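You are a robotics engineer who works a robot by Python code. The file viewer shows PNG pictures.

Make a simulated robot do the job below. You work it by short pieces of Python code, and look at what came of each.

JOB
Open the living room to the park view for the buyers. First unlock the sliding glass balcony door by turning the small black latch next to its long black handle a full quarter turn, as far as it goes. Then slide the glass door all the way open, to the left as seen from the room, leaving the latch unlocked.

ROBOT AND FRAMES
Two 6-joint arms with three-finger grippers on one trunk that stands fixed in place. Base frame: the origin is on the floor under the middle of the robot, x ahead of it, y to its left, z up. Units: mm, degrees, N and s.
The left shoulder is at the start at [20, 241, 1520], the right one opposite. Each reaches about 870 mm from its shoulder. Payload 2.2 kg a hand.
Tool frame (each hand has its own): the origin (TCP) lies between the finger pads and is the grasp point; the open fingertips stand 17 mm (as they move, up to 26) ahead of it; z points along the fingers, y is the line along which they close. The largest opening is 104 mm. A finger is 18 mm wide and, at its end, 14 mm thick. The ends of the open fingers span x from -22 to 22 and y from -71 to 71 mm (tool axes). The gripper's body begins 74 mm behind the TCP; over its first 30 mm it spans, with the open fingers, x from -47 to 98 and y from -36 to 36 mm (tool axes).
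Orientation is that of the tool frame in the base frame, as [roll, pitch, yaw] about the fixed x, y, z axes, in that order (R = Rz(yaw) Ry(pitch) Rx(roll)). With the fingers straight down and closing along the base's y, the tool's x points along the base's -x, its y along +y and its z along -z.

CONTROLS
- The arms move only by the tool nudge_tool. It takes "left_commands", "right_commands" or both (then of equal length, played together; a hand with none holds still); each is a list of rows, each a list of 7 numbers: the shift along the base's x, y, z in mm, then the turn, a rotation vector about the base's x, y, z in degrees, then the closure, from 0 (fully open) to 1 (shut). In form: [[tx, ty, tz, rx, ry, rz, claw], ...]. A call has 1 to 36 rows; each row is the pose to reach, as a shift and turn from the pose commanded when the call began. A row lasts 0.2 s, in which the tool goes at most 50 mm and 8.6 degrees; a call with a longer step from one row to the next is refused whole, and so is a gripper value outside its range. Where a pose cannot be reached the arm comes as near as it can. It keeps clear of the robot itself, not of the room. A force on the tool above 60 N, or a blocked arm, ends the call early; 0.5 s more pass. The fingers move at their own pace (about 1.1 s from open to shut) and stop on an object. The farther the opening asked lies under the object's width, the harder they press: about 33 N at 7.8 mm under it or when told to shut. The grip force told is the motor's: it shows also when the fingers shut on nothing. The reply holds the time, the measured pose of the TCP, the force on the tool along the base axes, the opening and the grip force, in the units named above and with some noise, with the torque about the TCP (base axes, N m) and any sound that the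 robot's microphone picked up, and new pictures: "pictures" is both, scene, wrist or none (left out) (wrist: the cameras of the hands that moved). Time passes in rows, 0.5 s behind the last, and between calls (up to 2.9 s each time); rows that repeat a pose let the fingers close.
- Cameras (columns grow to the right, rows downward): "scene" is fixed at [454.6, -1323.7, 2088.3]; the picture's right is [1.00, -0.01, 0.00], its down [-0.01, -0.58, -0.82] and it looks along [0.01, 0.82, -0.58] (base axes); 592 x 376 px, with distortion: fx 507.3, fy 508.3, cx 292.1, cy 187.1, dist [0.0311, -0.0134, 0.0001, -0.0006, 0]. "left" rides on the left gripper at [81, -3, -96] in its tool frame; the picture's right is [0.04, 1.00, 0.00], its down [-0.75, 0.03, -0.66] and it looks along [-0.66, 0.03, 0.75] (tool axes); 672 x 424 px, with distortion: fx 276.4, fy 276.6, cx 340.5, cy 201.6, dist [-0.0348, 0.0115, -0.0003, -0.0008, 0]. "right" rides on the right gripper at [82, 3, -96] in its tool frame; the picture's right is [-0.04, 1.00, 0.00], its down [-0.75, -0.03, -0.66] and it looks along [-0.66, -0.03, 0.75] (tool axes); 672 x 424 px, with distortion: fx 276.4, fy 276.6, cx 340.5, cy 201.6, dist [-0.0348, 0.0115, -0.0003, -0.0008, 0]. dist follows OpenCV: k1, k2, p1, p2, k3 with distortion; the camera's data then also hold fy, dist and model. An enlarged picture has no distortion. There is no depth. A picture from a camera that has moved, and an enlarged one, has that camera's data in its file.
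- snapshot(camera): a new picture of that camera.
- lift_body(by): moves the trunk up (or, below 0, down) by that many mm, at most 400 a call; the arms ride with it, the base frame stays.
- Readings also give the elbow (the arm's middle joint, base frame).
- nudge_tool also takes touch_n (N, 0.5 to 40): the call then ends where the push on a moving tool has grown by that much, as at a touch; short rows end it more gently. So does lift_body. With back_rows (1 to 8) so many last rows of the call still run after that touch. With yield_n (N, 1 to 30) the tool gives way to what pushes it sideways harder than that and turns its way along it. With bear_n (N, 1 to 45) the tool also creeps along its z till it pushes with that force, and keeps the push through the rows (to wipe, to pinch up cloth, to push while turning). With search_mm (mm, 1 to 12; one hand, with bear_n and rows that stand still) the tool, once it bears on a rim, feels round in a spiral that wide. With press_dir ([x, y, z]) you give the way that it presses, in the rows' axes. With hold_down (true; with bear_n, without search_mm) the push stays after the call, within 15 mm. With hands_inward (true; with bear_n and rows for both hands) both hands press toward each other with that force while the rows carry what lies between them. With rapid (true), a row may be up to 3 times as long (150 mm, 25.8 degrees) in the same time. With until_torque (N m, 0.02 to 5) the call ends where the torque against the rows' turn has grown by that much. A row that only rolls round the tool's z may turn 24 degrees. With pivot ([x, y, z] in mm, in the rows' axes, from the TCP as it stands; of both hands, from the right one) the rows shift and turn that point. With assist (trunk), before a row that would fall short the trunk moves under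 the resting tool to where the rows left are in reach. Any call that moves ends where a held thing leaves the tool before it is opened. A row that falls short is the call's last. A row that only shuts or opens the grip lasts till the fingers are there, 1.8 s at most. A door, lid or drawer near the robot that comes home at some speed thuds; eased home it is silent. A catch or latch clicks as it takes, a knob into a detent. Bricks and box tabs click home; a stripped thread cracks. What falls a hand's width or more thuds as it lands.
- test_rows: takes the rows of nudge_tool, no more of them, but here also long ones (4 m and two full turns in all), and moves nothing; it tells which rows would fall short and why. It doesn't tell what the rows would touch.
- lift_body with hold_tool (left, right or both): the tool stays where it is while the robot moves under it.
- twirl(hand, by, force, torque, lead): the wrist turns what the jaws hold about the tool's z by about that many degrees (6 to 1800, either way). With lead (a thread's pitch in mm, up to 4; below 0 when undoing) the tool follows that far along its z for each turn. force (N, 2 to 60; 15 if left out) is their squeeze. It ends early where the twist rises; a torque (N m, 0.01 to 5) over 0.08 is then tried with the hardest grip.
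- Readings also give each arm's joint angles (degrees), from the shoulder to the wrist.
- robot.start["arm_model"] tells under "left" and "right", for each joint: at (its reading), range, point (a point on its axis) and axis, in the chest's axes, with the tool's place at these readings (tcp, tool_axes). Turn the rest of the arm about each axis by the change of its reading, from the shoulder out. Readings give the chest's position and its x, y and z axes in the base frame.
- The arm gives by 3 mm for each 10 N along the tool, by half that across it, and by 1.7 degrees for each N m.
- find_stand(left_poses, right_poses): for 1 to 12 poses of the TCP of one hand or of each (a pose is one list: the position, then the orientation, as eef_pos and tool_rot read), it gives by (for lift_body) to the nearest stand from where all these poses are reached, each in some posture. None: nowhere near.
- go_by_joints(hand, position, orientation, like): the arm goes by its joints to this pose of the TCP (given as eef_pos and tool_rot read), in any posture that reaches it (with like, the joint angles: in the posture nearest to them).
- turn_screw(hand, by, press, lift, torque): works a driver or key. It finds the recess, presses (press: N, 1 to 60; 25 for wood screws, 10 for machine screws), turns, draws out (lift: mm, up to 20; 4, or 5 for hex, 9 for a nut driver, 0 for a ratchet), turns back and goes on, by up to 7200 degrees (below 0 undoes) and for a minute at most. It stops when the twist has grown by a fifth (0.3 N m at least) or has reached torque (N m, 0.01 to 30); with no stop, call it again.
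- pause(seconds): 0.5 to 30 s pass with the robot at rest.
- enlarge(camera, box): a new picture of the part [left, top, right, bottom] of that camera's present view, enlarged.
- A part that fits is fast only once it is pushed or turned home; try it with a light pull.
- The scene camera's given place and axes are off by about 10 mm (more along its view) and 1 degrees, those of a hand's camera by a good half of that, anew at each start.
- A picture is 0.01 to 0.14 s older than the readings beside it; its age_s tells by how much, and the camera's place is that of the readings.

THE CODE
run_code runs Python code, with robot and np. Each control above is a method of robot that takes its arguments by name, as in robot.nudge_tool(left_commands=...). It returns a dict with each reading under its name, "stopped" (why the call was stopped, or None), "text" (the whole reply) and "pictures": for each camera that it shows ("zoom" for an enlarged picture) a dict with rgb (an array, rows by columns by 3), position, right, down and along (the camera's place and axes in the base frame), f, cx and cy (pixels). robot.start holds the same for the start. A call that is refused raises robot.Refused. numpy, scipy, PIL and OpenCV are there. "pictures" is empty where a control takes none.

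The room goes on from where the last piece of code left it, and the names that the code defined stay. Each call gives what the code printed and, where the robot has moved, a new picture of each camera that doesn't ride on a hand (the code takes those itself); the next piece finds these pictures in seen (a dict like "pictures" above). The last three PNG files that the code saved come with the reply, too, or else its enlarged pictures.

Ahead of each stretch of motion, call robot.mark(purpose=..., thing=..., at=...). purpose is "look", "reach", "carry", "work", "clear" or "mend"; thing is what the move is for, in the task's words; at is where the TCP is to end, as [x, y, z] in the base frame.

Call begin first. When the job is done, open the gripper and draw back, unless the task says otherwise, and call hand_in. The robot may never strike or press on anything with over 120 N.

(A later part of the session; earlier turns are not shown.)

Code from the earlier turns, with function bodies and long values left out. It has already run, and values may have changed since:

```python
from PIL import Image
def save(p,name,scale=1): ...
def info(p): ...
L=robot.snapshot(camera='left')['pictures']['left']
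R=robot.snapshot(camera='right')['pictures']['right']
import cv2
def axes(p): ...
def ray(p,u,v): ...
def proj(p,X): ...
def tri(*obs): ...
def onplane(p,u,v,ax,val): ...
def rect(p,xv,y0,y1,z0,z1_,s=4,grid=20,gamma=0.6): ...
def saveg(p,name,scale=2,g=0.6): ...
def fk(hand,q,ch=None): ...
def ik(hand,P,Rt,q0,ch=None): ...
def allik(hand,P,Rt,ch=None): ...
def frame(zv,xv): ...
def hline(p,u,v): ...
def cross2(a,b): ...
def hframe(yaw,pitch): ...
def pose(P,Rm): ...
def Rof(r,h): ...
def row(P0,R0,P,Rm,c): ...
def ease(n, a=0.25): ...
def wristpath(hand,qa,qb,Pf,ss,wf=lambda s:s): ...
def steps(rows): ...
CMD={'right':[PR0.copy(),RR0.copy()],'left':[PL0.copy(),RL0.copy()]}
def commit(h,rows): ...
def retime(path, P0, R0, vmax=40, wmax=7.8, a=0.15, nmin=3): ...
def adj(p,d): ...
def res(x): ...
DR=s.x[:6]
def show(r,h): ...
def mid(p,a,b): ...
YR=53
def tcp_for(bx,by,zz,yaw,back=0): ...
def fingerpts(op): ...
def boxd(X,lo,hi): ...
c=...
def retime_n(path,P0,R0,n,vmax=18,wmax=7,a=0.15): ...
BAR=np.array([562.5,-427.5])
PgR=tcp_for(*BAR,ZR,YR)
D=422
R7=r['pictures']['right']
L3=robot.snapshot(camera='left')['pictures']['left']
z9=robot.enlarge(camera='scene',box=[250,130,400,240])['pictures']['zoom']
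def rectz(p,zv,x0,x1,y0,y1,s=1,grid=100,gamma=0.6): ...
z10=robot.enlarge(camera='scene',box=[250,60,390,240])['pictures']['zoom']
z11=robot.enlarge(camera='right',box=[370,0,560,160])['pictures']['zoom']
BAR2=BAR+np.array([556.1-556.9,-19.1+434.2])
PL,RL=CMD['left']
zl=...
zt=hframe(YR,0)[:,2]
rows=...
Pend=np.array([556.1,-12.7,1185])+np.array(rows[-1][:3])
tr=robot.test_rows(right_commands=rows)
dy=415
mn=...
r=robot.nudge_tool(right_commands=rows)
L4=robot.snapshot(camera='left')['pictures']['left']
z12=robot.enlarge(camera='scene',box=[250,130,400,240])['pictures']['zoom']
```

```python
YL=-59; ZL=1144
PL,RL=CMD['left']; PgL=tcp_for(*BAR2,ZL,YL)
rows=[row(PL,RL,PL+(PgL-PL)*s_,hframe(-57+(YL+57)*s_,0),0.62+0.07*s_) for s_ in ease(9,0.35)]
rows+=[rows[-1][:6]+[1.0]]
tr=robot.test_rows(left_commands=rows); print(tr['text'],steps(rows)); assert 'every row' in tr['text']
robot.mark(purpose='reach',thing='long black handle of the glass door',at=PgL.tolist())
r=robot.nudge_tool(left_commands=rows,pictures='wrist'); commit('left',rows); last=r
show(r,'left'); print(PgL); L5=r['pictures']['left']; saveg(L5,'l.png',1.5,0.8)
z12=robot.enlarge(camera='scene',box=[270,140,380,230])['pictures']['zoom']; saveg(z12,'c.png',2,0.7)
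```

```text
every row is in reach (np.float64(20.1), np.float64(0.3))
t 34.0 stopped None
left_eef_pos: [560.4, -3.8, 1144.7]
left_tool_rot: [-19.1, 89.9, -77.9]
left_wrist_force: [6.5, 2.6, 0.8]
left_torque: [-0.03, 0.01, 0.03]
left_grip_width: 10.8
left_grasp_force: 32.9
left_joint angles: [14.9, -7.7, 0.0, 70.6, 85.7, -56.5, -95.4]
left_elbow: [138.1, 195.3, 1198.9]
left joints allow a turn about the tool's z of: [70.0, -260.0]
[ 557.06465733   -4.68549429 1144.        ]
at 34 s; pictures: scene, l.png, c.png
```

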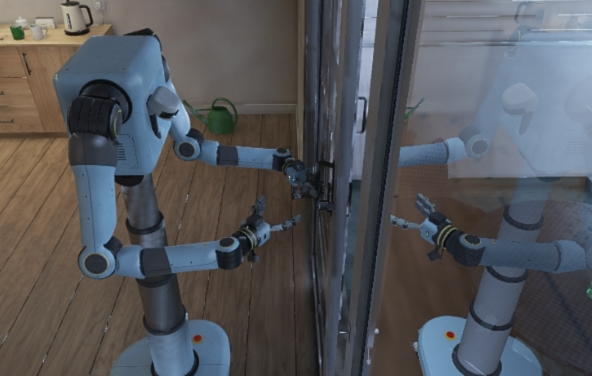

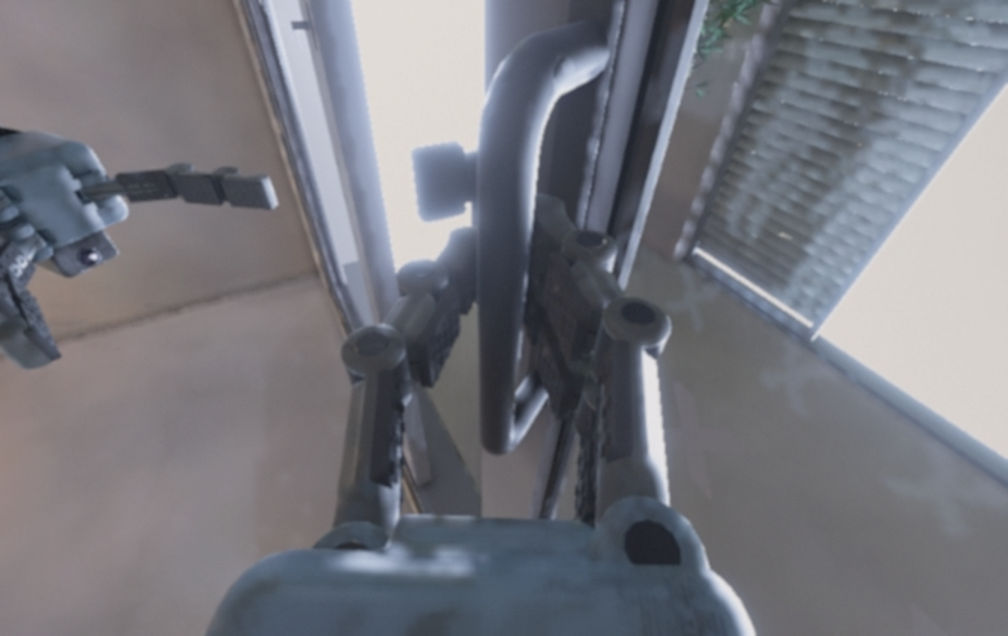

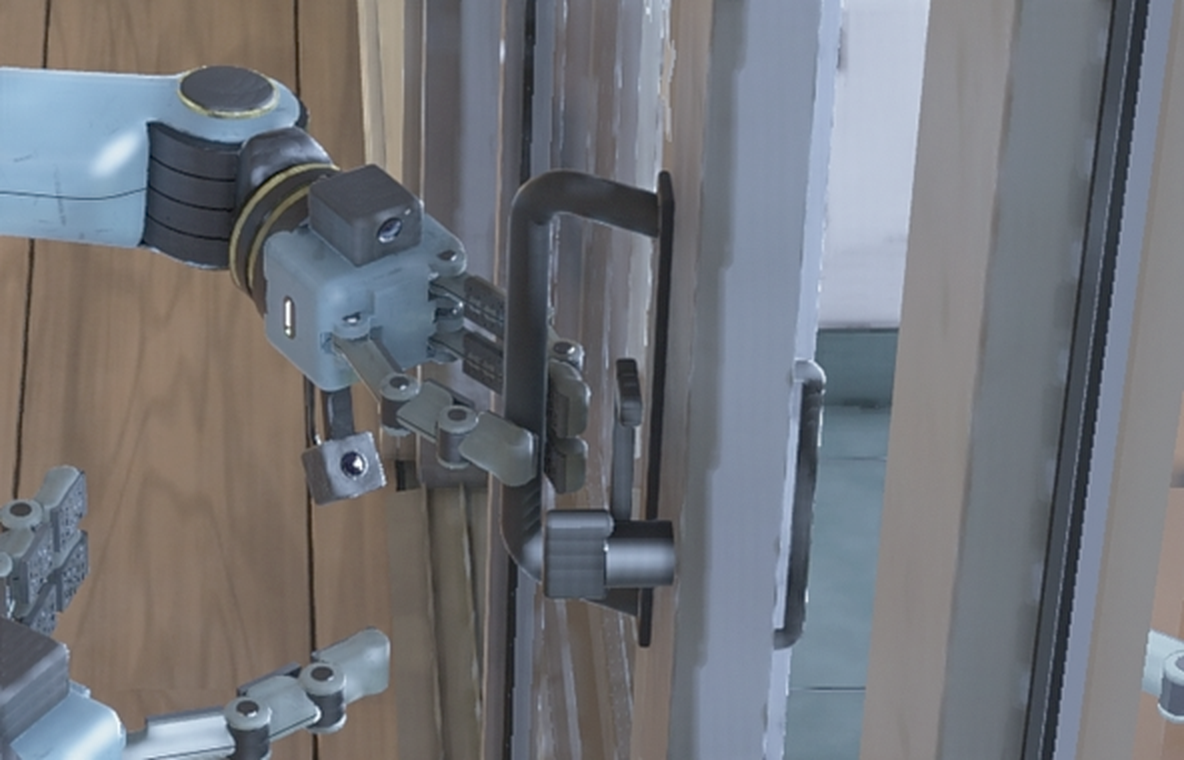

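```python
BX=563.3; T0=6.2; PL,RL=CMD['left']
for prof in ([(-9,-59),(290,-35),(580,-20)],[(-9,-59),(290,-25),(580,-15)],[(-9,-59),(290,-30),(580,-30)],[(-9,-59),(290,-45),(450,-35),(580,-15)]):
    pr=np.array(prof,float); q=np.array(last['left_joint angles']); print(prof)
    ys=list(range(20,581,20))
    for y in ys:
        yw=np.interp(y,pr[:,0],pr[:,1]); q,e=ik('left',tcp_for(BX,y,ZL,yw),hframe(yw,0),q)
        if y in(100,200,300,400,460,500,540,580): print('  ',y,round(yw),np.round(q),round(e,1))
    print(robot.test_rows(left_commands=[row(PL,RL,tcp_for(BX,y,ZL,np.interp(y,pr[:,0],pr[:,1])),hframe(np.interp(y,pr[:,0],pr[:,1]),0),1) for y in ys])['text'])
```

```text
[(-9, -59), (290, -35), (580, -20)]
   100 -50 [ 10.   3.   0.  78.  95. -51. -93.] 0.0
   200 -42 [  6.  14.   0.  80. 108. -45. -95.] 0.0
   300 -34 [   4.   24.    0.   77.  123.  -40. -101.] 0.0
   400 -29 [   6.   33.    0.   69.  137.  -43. -108.] 0.0
   460 -26 [   8.   37.    0.   61.  144.  -46. -112.] 0.0
   500 -24 [  11.   39.    0.   54.  146.  -50. -114.] 0.0
   540 -22 [  15.   40.    0.   44.  147.  -54. -115.] 0.0
   580 -20 [  23.   41.    0.   31.  145.  -61. -117.] 0.0
every row is in reach
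[(-9, -59), (290, -25), (580, -15)]
   100 -47 [  8.   2.   0.  80.  94. -47. -93.] 0.0
   200 -35 [  3.  12.   0.  84. 105. -36. -94.] 0.0
   300 -25 [   0.   22.    0.   84.  122.  -27. -101.] 0.0
   400 -21 [   1.   32.    0.   76.  141.  -31. -112.] 0.0
   460 -19 [   4.   36.    0.   68.  149.  -35. -115.] 0.0
   500 -18 [   6.   38.    0.   61.  151.  -39. -117.] 0.0
   540 -16 [  10.   40.    0.   53.  152.  -44. -117.] 0.0
   580 -15 [  16.   41.    0.   42.  152.  -50. -118.] 0.0
every row is in reach
[(-9, -59), (290, -30), (580, -30)]
   100 -48 [  9.   3.   0.  79.  95. -49. -93.] 0.0
   200 -39 [  5.  13.   0.  82. 106. -41. -94.] 0.0
   300 -30 [   2.   23.    0.   81.  123.  -34. -101.] 0.0
   400 -30 [   6.   33.    0.   68.  137.  -44. -108.] 0.0
   460 -30 [  11.   37.    0.   56.  141.  -52. -111.] 0.0
   500 -30 [  17.   39.    0.   45.  141.  -60. -113.] 0.0
   540 -30 [  28.   39.    0.   25.  137.  -71. -117.] 0.0
   580 -30 [  37.   41.    0.   11.  133.  -76. -120.] 14.1
left hand would fall short: row 28, 29 (row 28: the arm is stretched; short by 12.0 mm and 0.0 degrees; the last pose is in reach with the trunk moved by -150.0 mm; with assist the robot looks for a place from which the rows are in reach)
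[(-9, -59), (290, -45), (450, -35), (580, -15)]
   100 -54 [ 12.   4.   0.  75.  96. -55. -94.] 0.0
   200 -49 [ 10.  16.   0.  74. 109. -54. -96.] 0.0
   300 -44 [  10.   26.    0.   69.  122.  -54. -101.] 0.0
   400 -38 [  12.   33.    0.   59.  133.  -56. -107.] 0.0
   460 -33 [  14.   37.    0.   51.  139.  -58. -110.] 0.0
   500 -27 [  14.   39.    0.   49.  143.  -55. -113.] 0.0
   540 -21 [  14.   40.    0.   46.  148.  -52. -115.] 0.0
   580 -15 [  16.   41.    0.   42.  152.  -50. -118.] 0.0
every row is in reach
at 34 s; pictures: scene
```

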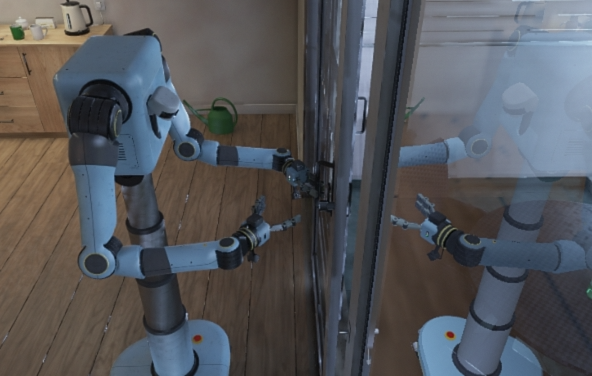

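```python
off=PL-tcp_for(BX,-9,ZL,-59)
rows=[]
for s_ in ease(32,0.15):
    y=-9+309*s_; yw=-59+35*s_
    rows.append(row(PL,RL,tcp_for(BX,y,ZL,yw)+off*max(0,1-s_*8),hframe(yw,0),1.0))
tr=robot.test_rows(left_commands=rows); print(tr['text'],steps(rows),off); assert 'every row' in tr['text']
robot.mark(purpose='work',thing='sliding glass door',at=tcp_for(BX,300,ZL,-24).tolist())
r=robot.nudge_tool(left_commands=rows,pictures='wrist'); last=r
if r['stopped']: CMD['left']=[np.array(r['left_eef_pos']),Rof(r,'left')]
else: commit('left',rows)
show(r,'left'); print(CMD['left'][0]); L6=r['pictures']['left']; saveg(L6,'l.png',1.5,0.8)
R8=robot.snapshot(camera='right')['pictures']['right']; saveg(R8,'r.png',2,0.8)
z12=robot.enlarge(camera='scene',box=[260,80,390,200])['pictures']['zoom']; saveg(z12,'c.png',2,0.7)
```

```text
every row is in reach (np.float64(11.5), np.float64(1.3)) [-3.04210661 -0.99993156  0.        ]
t 40.6 stopped None
left_eef_pos: [560.7, 296.5, 1144.5]
left_tool_rot: [-10.5, 89.8, -35.3]
left_wrist_force: [7.4, -14.0, 0.1]
left_torque: [0.02, 0.02, -0.25]
left_grip_width: 14.0
left_grasp_force: 30.1
left_joint angles: [0.8, 21.0, 0.0, 83.7, 121.6, -27.6, -101.6]
left_elbow: [55.0, 364.8, 1200.9]
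left joints allow a turn about the tool's z of: [70.0, -270.0]
[ 557.63601816  302.52176719 1144.        ]
at 41 s; pictures: scene, l.png, r.png, c.png
```

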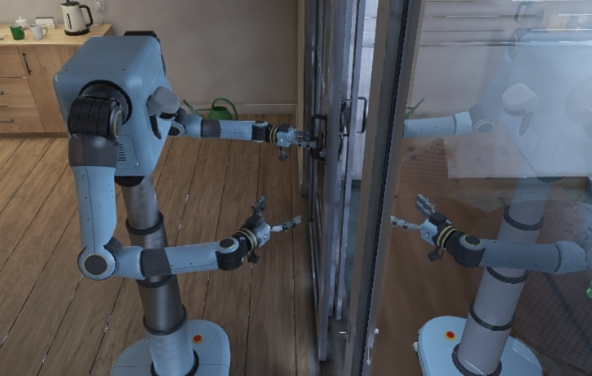

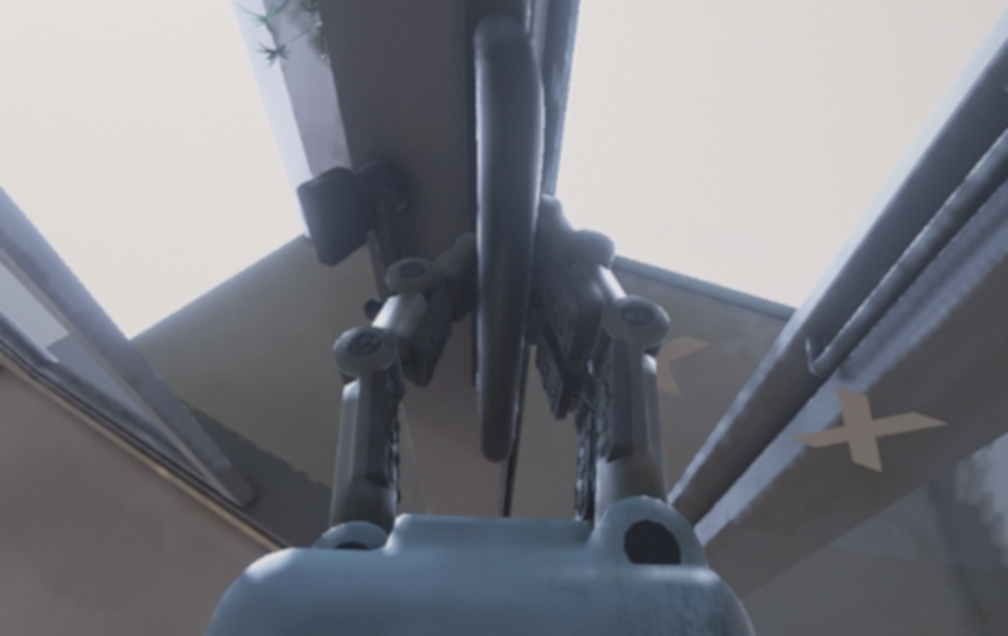

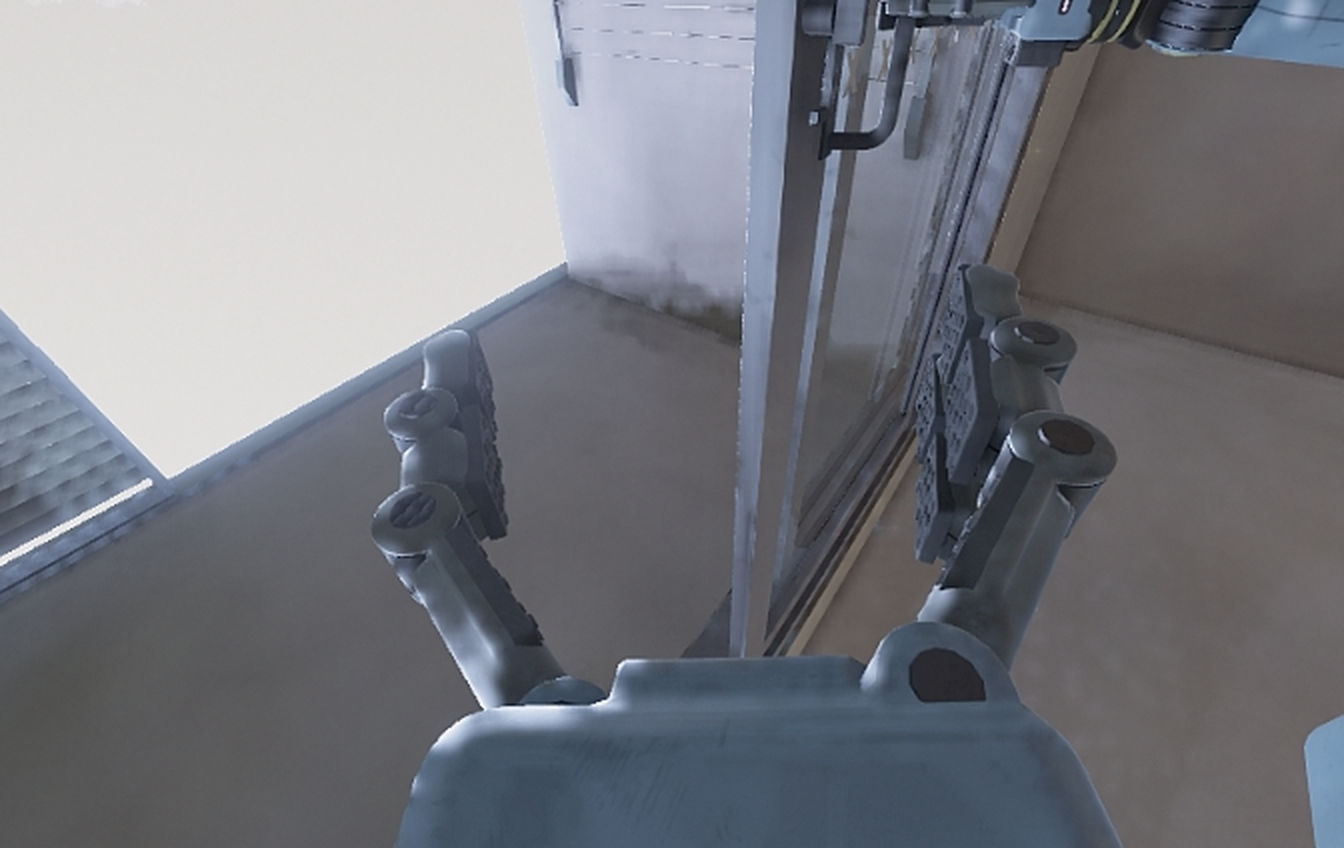

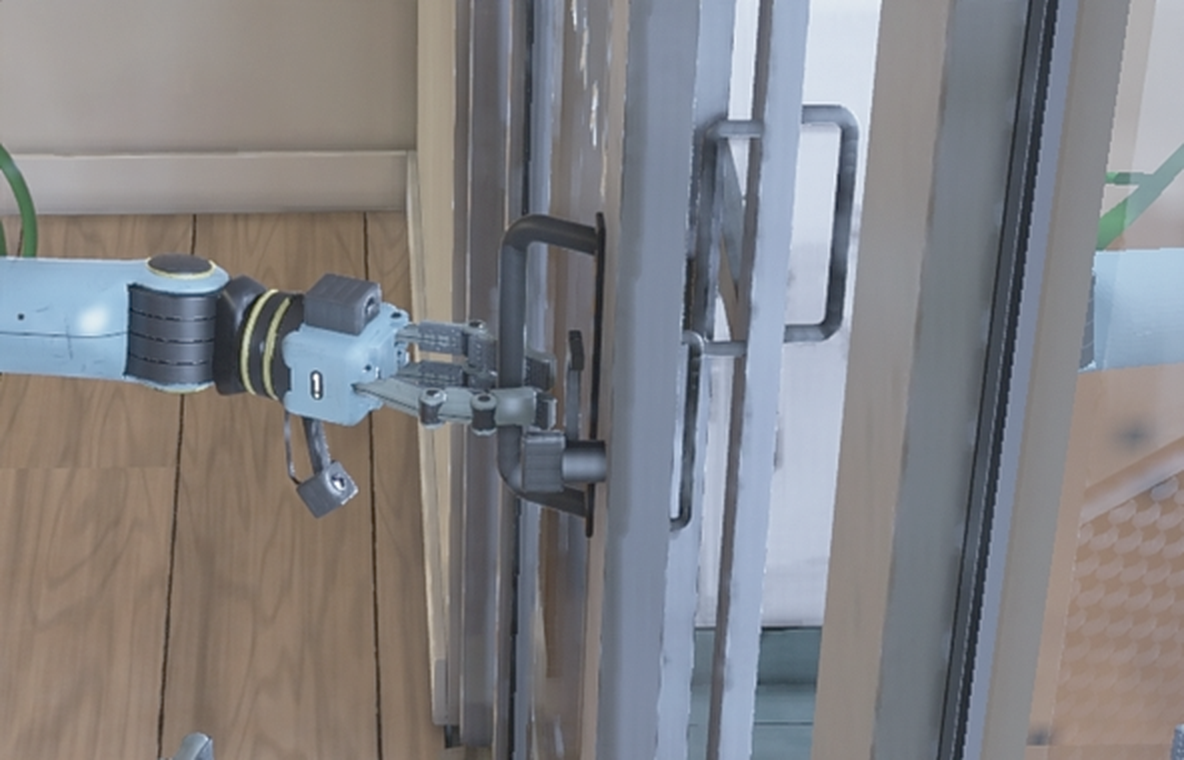

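```python
PL,RL=CMD['left']
rows=[]
for d in [2,6]+list(np.arange(14,281,9.5)):
    y=300+d; yw=-24+7*d/280
    rows.append(row(PL,RL,tcp_for(BX+min(1.5,d/10),y,ZL,yw),hframe(yw,0),1.0))
tr=robot.test_rows(left_commands=rows); print(tr['text'],len(rows),steps(rows)); assert 'every row' in tr['text']
robot.mark(purpose='work',thing='sliding glass door',at=tcp_for(BX,500,ZL,-19).tolist())
r=robot.nudge_tool(left_commands=rows,touch_n=18,pictures='wrist'); last=r
if r['stopped']: CMD['left']=[np.array(r['left_eef_pos']),Rof(r,'left')]
else: commit('left',rows)
show(r,'left'); print(CMD['left'][0]); L7=r['pictures']['left']; saveg(L7,'l.png',1.5,0.8)
R9=robot.snapshot(camera='right')['pictures']['right']; saveg(R9,'r.png',2,0.8)
z12=robot.enlarge(camera='scene',box=[260,60,390,200])['pictures']['zoom']; saveg(z12,'c.png',2,0.7)
```

```text
every row is in reach 31 (np.float64(9.5), np.float64(0.2))
t 51.3 stopped stopped in row 28 (left hand): the force on the tool changed by as much as was asked; the commanded pose now lies on the row's line, as far along as the tool got
left_eef_pos: [561.6, 527.7, 1145.1]
left_tool_rot: [7.6, 89.6, -11.6]
left_wrist_force: [5.0, -9.5, 0.0]
left_torque: [0.01, 0.11, -0.17]
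left_grip_width: 13.7
left_grasp_force: 29.5
left_joint angles: [11.5, 39.3, 0.0, 51.3, 149.7, -47.2, -116.1]
left_elbow: [102.8, 460.3, 1265.8]
left joints allow a turn about the tool's z of: [50.0, -290.0]
stopped in row 28 (left hand): the force on the tool changed by as much as was asked; the commanded pose now lies on the row's line, as far along as the tool got
[ 561.6  527.7 1145.1]
at 51 s; pictures: scene, l.png, r.png, c.png
```

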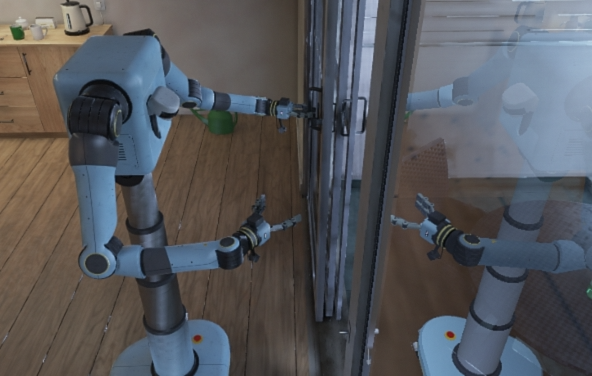

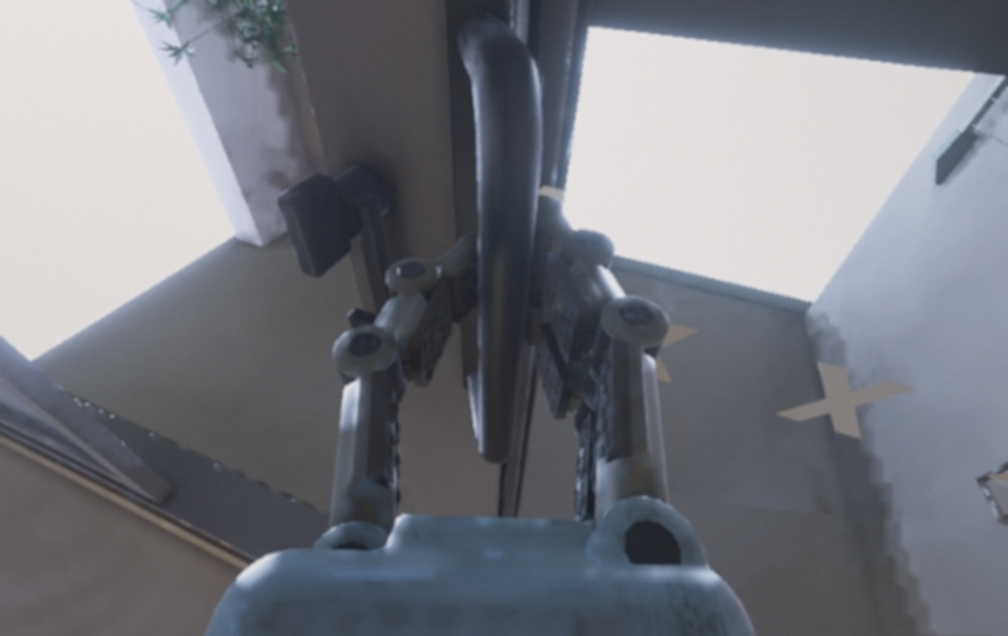

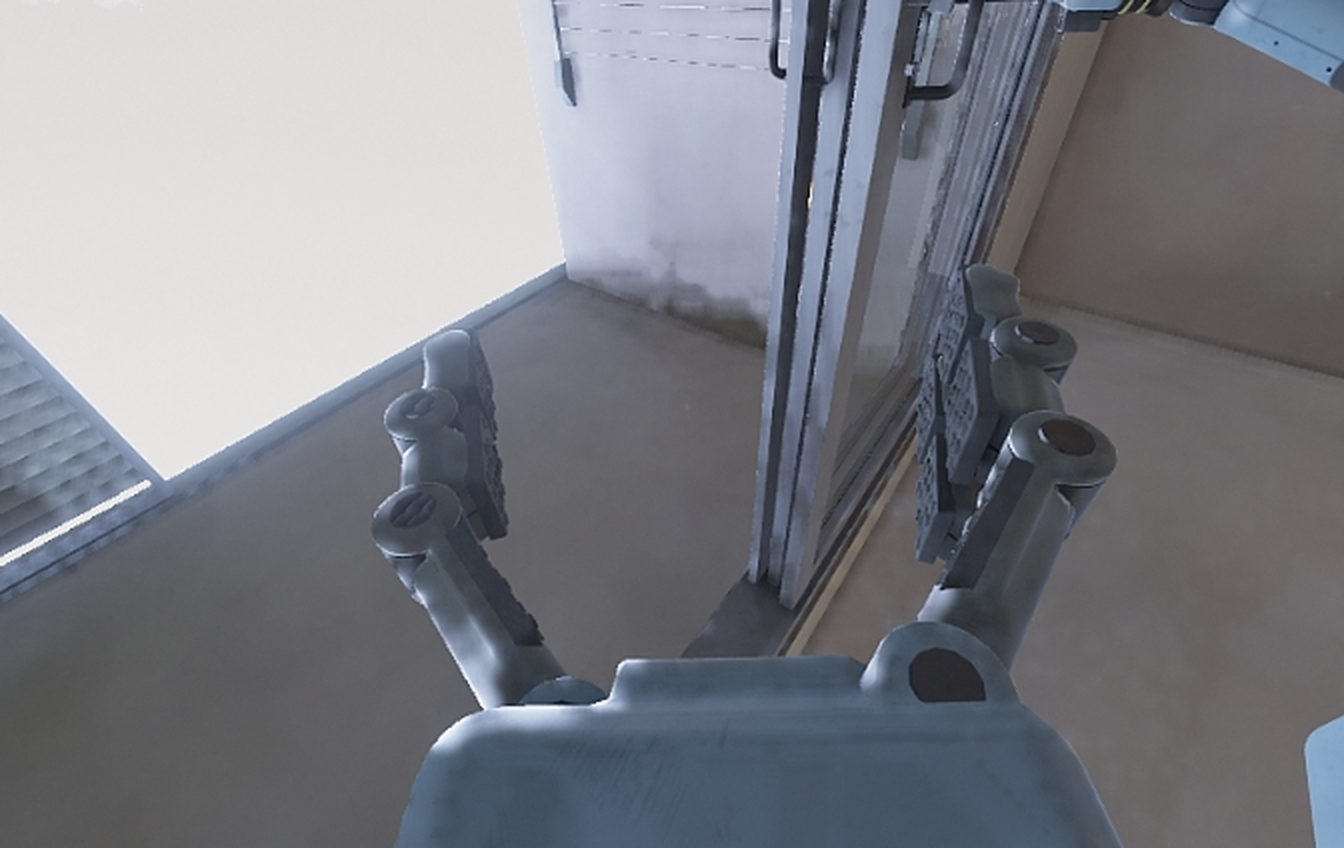

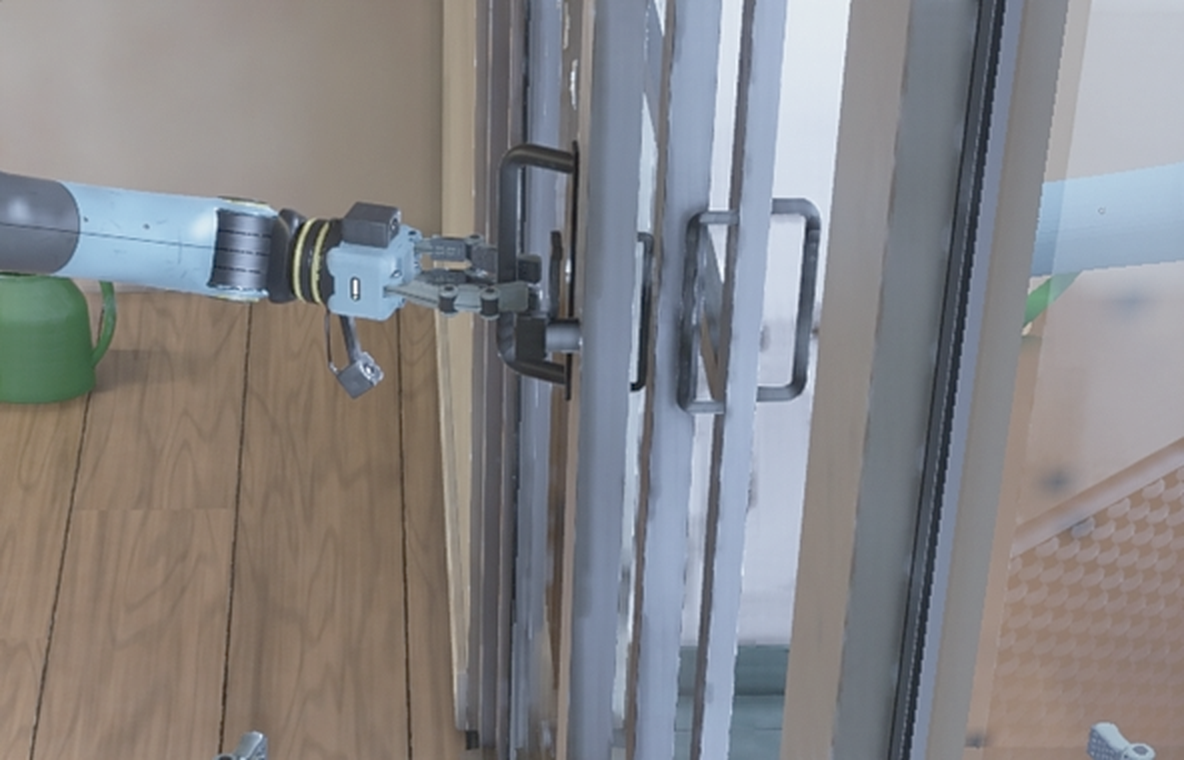

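```python
za=robot.enlarge(camera='scene',box=[290,280,380,340])['pictures']['zoom']; saveg(za,'a.png',2,0.6)
zb=robot.enlarge(camera='scene',box=[270,165,360,225])['pictures']['zoom']; saveg(zb,'b.png',2,0.6)
zc=robot.enlarge(camera='right',box=[340,170,520,330])['pictures']['zoom']; saveg(zc,'c.png',2,0.6)
```

```text
at 51 s; pictures: a.png, b.png, c.png
```

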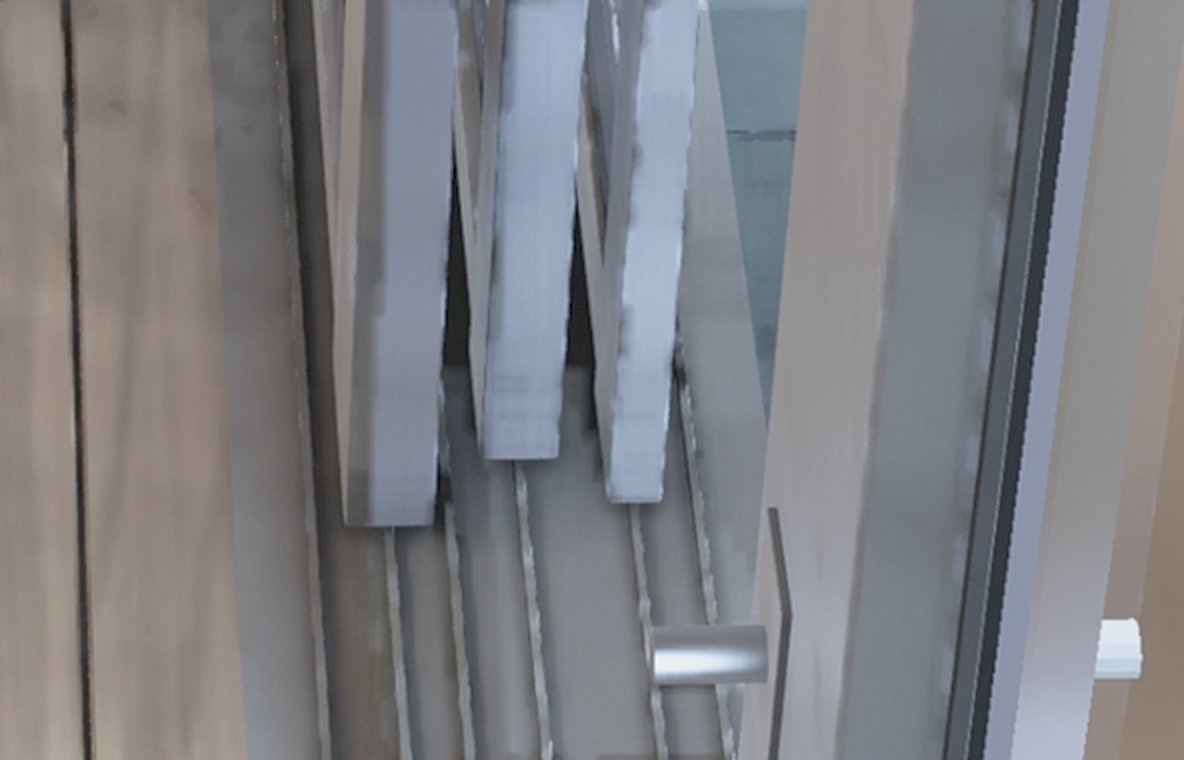

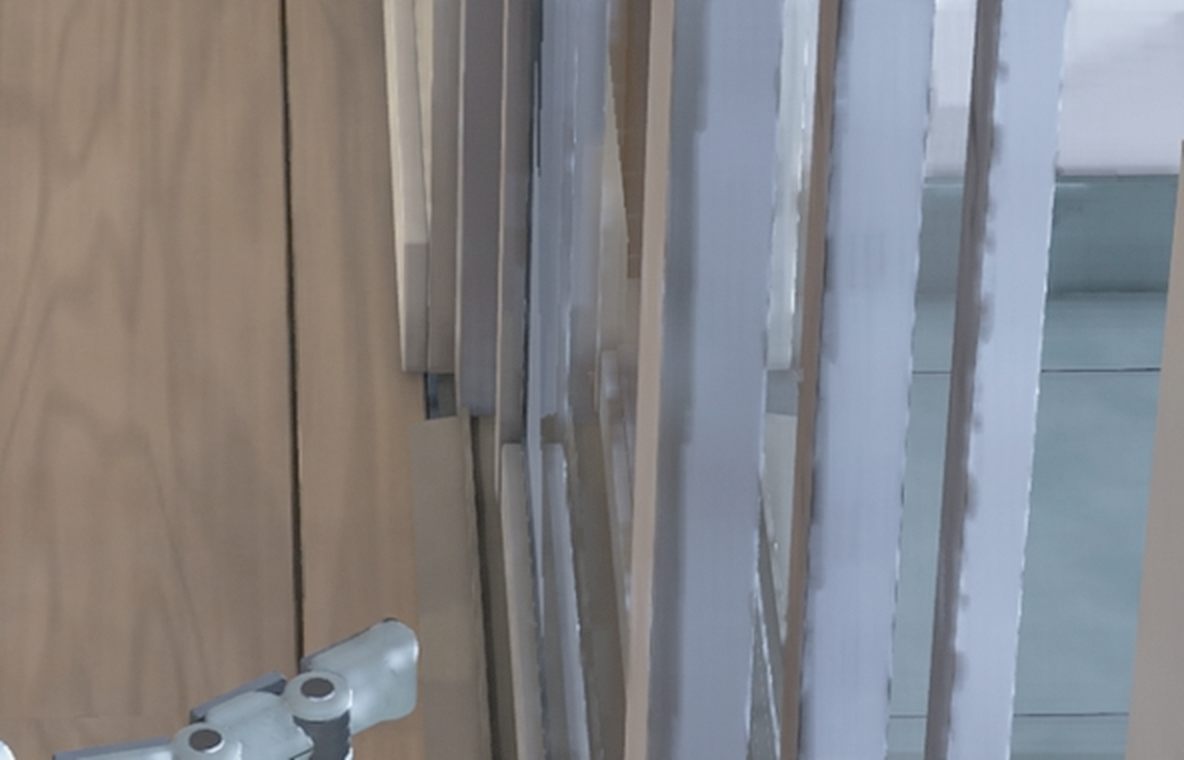

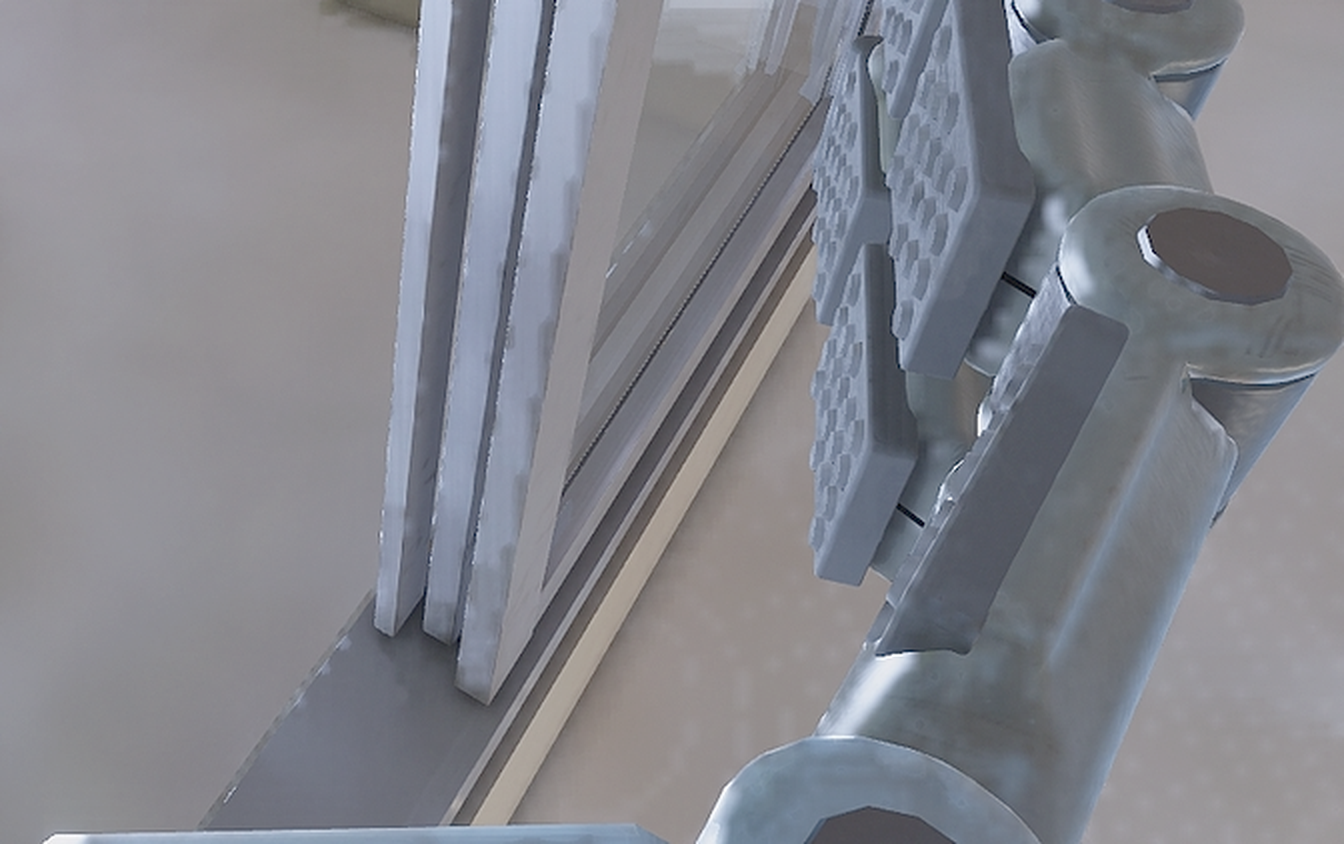

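```python
rows=[[0,d,0,0,0,0,1.0] for d in [4,8,11,14,16.5,19,21.5,24,27,30,34,38,42]]
robot.mark(purpose='work',thing='sliding glass door',at=[561,535,1145])
r=robot.nudge_tool(left_commands=rows,touch_n=33,pictures='wrist'); last=r
show(r,'left'); L8=r['pictures']['left']
za2=robot.enlarge(camera='scene',box=[290,280,380,340])['pictures']['zoom']; saveg(za2,'a.png',2,0.6)
```

```text
t 53.1 stopped stopped in row 7 (left hand): the force on the tool changed by as much as was asked; the commanded pose now lies on the row's line, as far along as the tool got
left_eef_pos: [561.5, 527.5, 1144.0]
left_tool_rot: [-10.9, 89.8, -31.2]
left_wrist_force: [-2.7, -10.4, 3.7]
left_torque: [0.15, 0.17, -0.15]
left_grip_width: 13.3
left_grasp_force: 30.6
left_joint angles: [12.7, 39.2, 0.0, 49.4, 148.5, -49.1, -115.6]
left_elbow: [108.2, 458.9, 1267.0]
left joints allow a turn about the tool's z of: [50.0, -280.0]
stopped in row 7 (left hand): the force on the tool changed by as much as was asked; the commanded pose now lies on the row's line, as far along as the tool got
at 53 s; pictures: scene, a.png
```

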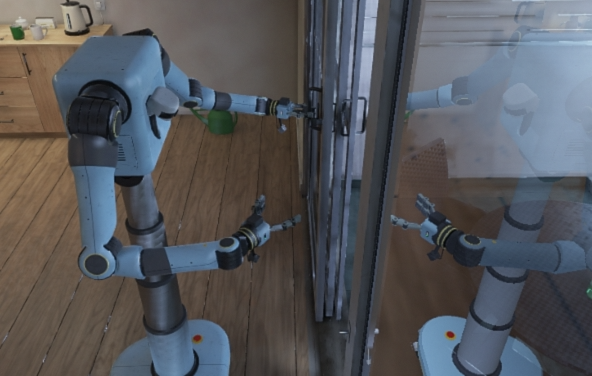

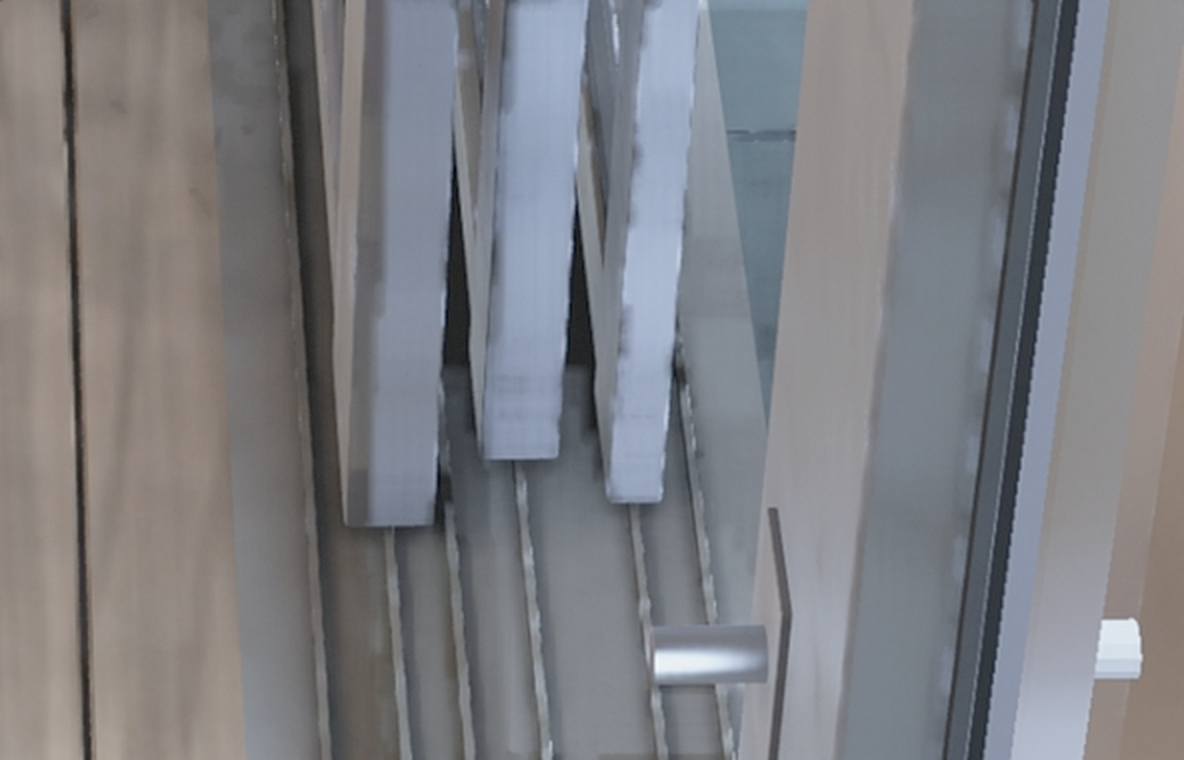

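```python
zt=Rof(r,'left')[:,2]; zt[2]=0
rows=[[0,-2,0,0,0,0,0.62]]+[[*(-zt*140*s_+np.array([0,-2,0])).tolist(),0,0,0,0.62*float(np.clip((1-s_)/0.6,0,1))] for s_ in ease(9,0.35)]
tr=robot.test_rows(left_commands=rows); print(tr['text'],steps(rows)); assert 'every row' in tr['text']
robot.mark(purpose='clear',thing='long black handle of the glass door',at=(np.array(r['left_eef_pos'])+rows[-1][:3]).tolist())
r=robot.nudge_tool(left_commands=rows,pictures='wrist'); last=r
show(r,'left'); L9=r['pictures']['left']; saveg(L9,'l.png',1.5,0.7)
c=proj(L9,[585,442,1175])[0]
zl=robot.enlarge(camera='left',box=[int(c[0]-80),max(0,int(c[1]-70)),int(c[0]+100),int(c[1]+70)])['pictures']['zoom']
Image.fromarray(rect(zl,590,540,380,1100,1250,s=5)).save('b.png')
za3=robot.enlarge(camera='scene',box=[290,280,380,340])['pictures']['zoom']; saveg(za3,'a.png',2,0.6)
```

```text
left hand would fall short: row 6, 7, 8, 9, 10 (row 6: joint 4 at its end (1 is at the shoulder); short by 8.0 mm and 0.0 degrees; another posture of the arm reaches the last pose; with assist the robot looks for a place from which the rows are in reach) (np.float64(23.9), np.float64(0.0))
Traceback (most recent call last):
  File "code31", line 4, in <module>
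    tr=robot.test_rows(left_commands=rows); print(tr['text'],steps(rows)); assert 'every row' in tr['text']
                                                                                  ^^^^^^^^^^^^^^^^^^^^^^^^^
AssertionError
at 53 s; pictures: scene
```

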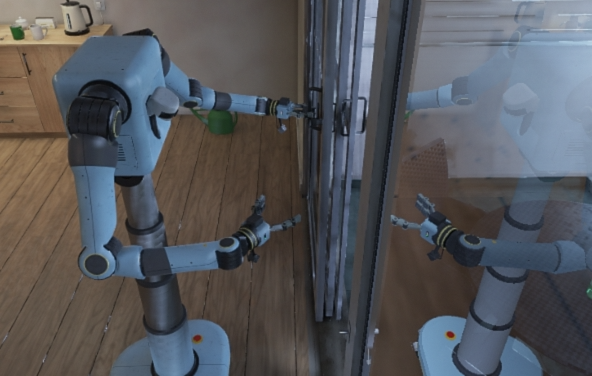

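```python
P0=np.array(last['left_eef_pos']);R0=Rof(last,'left'); yw0=np.degrees(np.arctan2(zt[1],zt[0]))
rows=[[0,-2,0,0,0,0,0.62]]; q=np.array(last['left_joint angles'])
for s_ in ease(10,0.35):
    k=float(np.clip((s_-0.15)/0.85,0,1))
    p=P0-zt*140*s_+np.array([0,-2-40*k*k,-30*k]); rr=hframe(yw0-8*k,20*k)
    rows.append(row(P0,R0,p,rr,0.62*float(np.clip((1-s_)/0.55,0,1))))
    q,e=ik('left',p,rr,q); print(np.round(p),np.round(q),round(e,1))
tr=robot.test_rows(left_commands=rows); print(tr['text'],steps(rows)); assert 'every row' in tr['text']
robot.mark(purpose='clear',thing='long black handle of the glass door',at=p.tolist())
r=robot.nudge_tool(left_commands=rows,pictures='wrist'); last=r
show(r,'left'); L9=r['pictures']['left']; saveg(L9,'l.png',1.5,0.7)
c=proj(L9,[585,442,1175])[0]
zl=robot.enlarge(camera='left',box=[int(c[0]-80),max(0,int(c[1]-70)),int(c[0]+100),int(c[1]+70)])['pictures']['zoom']
Image.fromarray(rect(zl,590,540,380,1100,1250,s=5)).save('b.png')
za3=robot.enlarge(camera='scene',box=[290,280,380,340])['pictures']['zoom']; saveg(za3,'a.png',2,0.6)
```

```text
[ 559.  527. 1144.] [  11.   40.    0.   52.  149.  -48. -115.] 0.0
[ 550.  530. 1144.] [   9.   40.    0.   53.  151.  -48. -116.] 0.0
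[ 535.  535. 1142.] [   6.   42.    0.   55.  152.  -47. -115.] 0.0
[ 516.  540. 1137.] [   2.   45.    0.   59.  151.  -46. -113.] 0.0
[ 496.  543. 1132.] [  -2.   48.    0.   62.  151.  -45. -110.] 0.0
[ 476.  543. 1126.] [  -7.   51.    0.   66.  151.  -44. -109.] 0.0
[ 456.  541. 1121.] [ -12.   54.    0.   69.  151.  -43. -108.] 0.0
[ 442.  538. 1117.] [ -15.   56.    0.   72.  152.  -41. -107.] 0.0
[ 433.  535. 1115.] [ -18.   57.    0.   74.  153.  -40. -107.] 0.0
[ 430.  534. 1114.] [ -18.   58.    0.   75.  153.  -40. -107.] 0.0
every row is in reach (np.float64(21.1), np.float64(3.9))
t 55.7 stopped None
left_eef_pos: [430.5, 541.5, 1112.0]
left_tool_rot: [179.1, 69.8, 151.6]
left_wrist_force: [-0.1, -0.5, 0.6]
left_torque: [0.02, 0.0, 0.0]
left_grip_width: 104.0
left_grasp_force: 0.1
left_joint angles: [-18.2, 57.9, 0.0, 73.6, 153.5, -39.8, -107.7]
left_elbow: [-8.7, 534.9, 1337.5]
left joints allow a turn about the tool's z of: [60.0, -280.0]
at 56 s; pictures: scene, l.png, b.png, a.png
```

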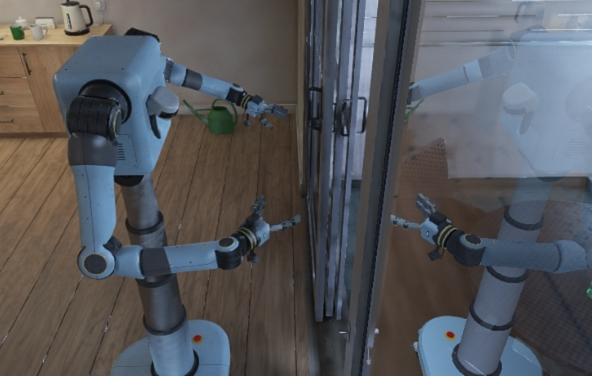

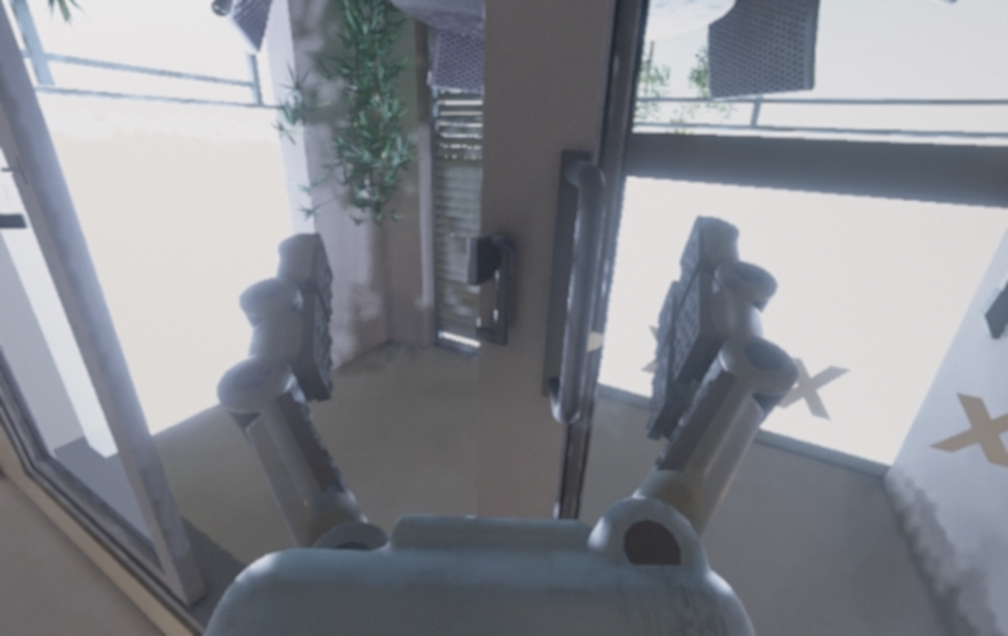

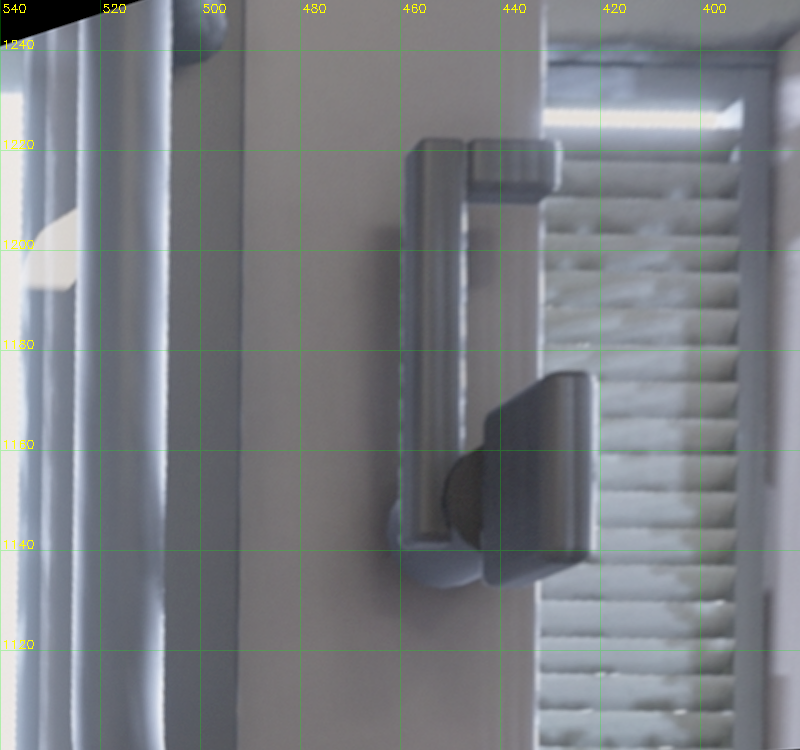

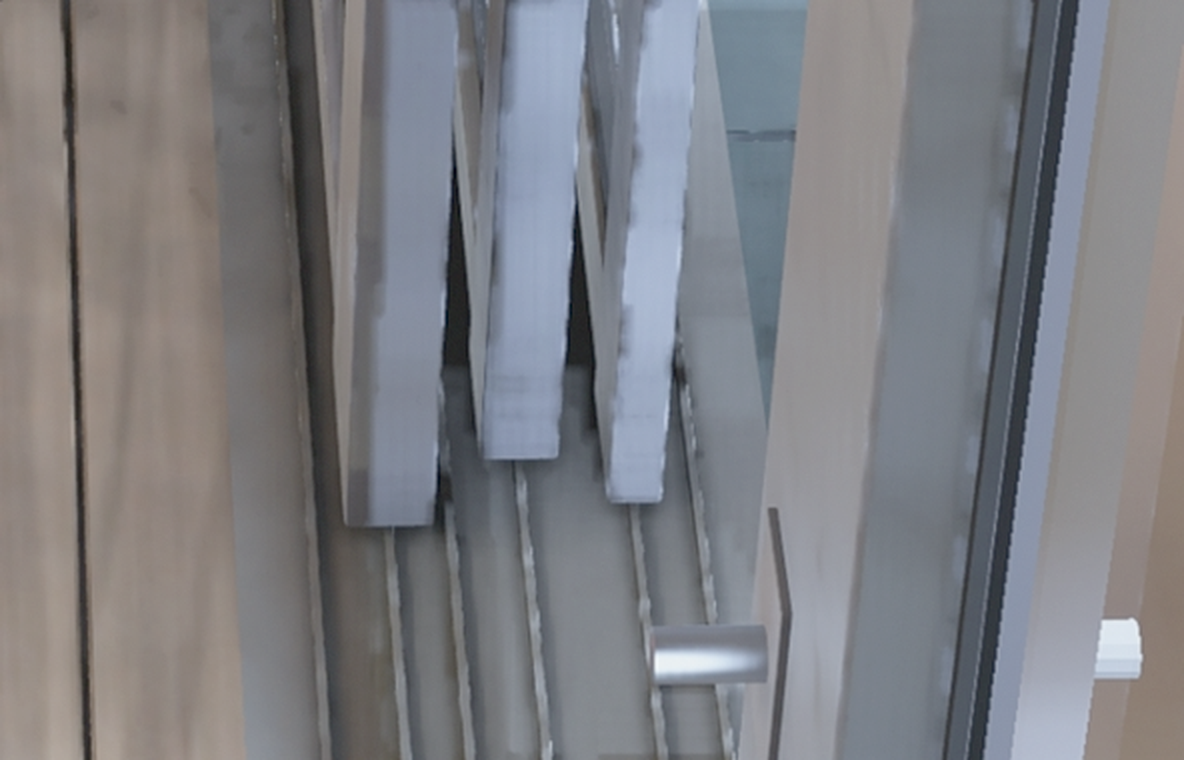

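Request:
hand_in()

```text
Handed in.
```

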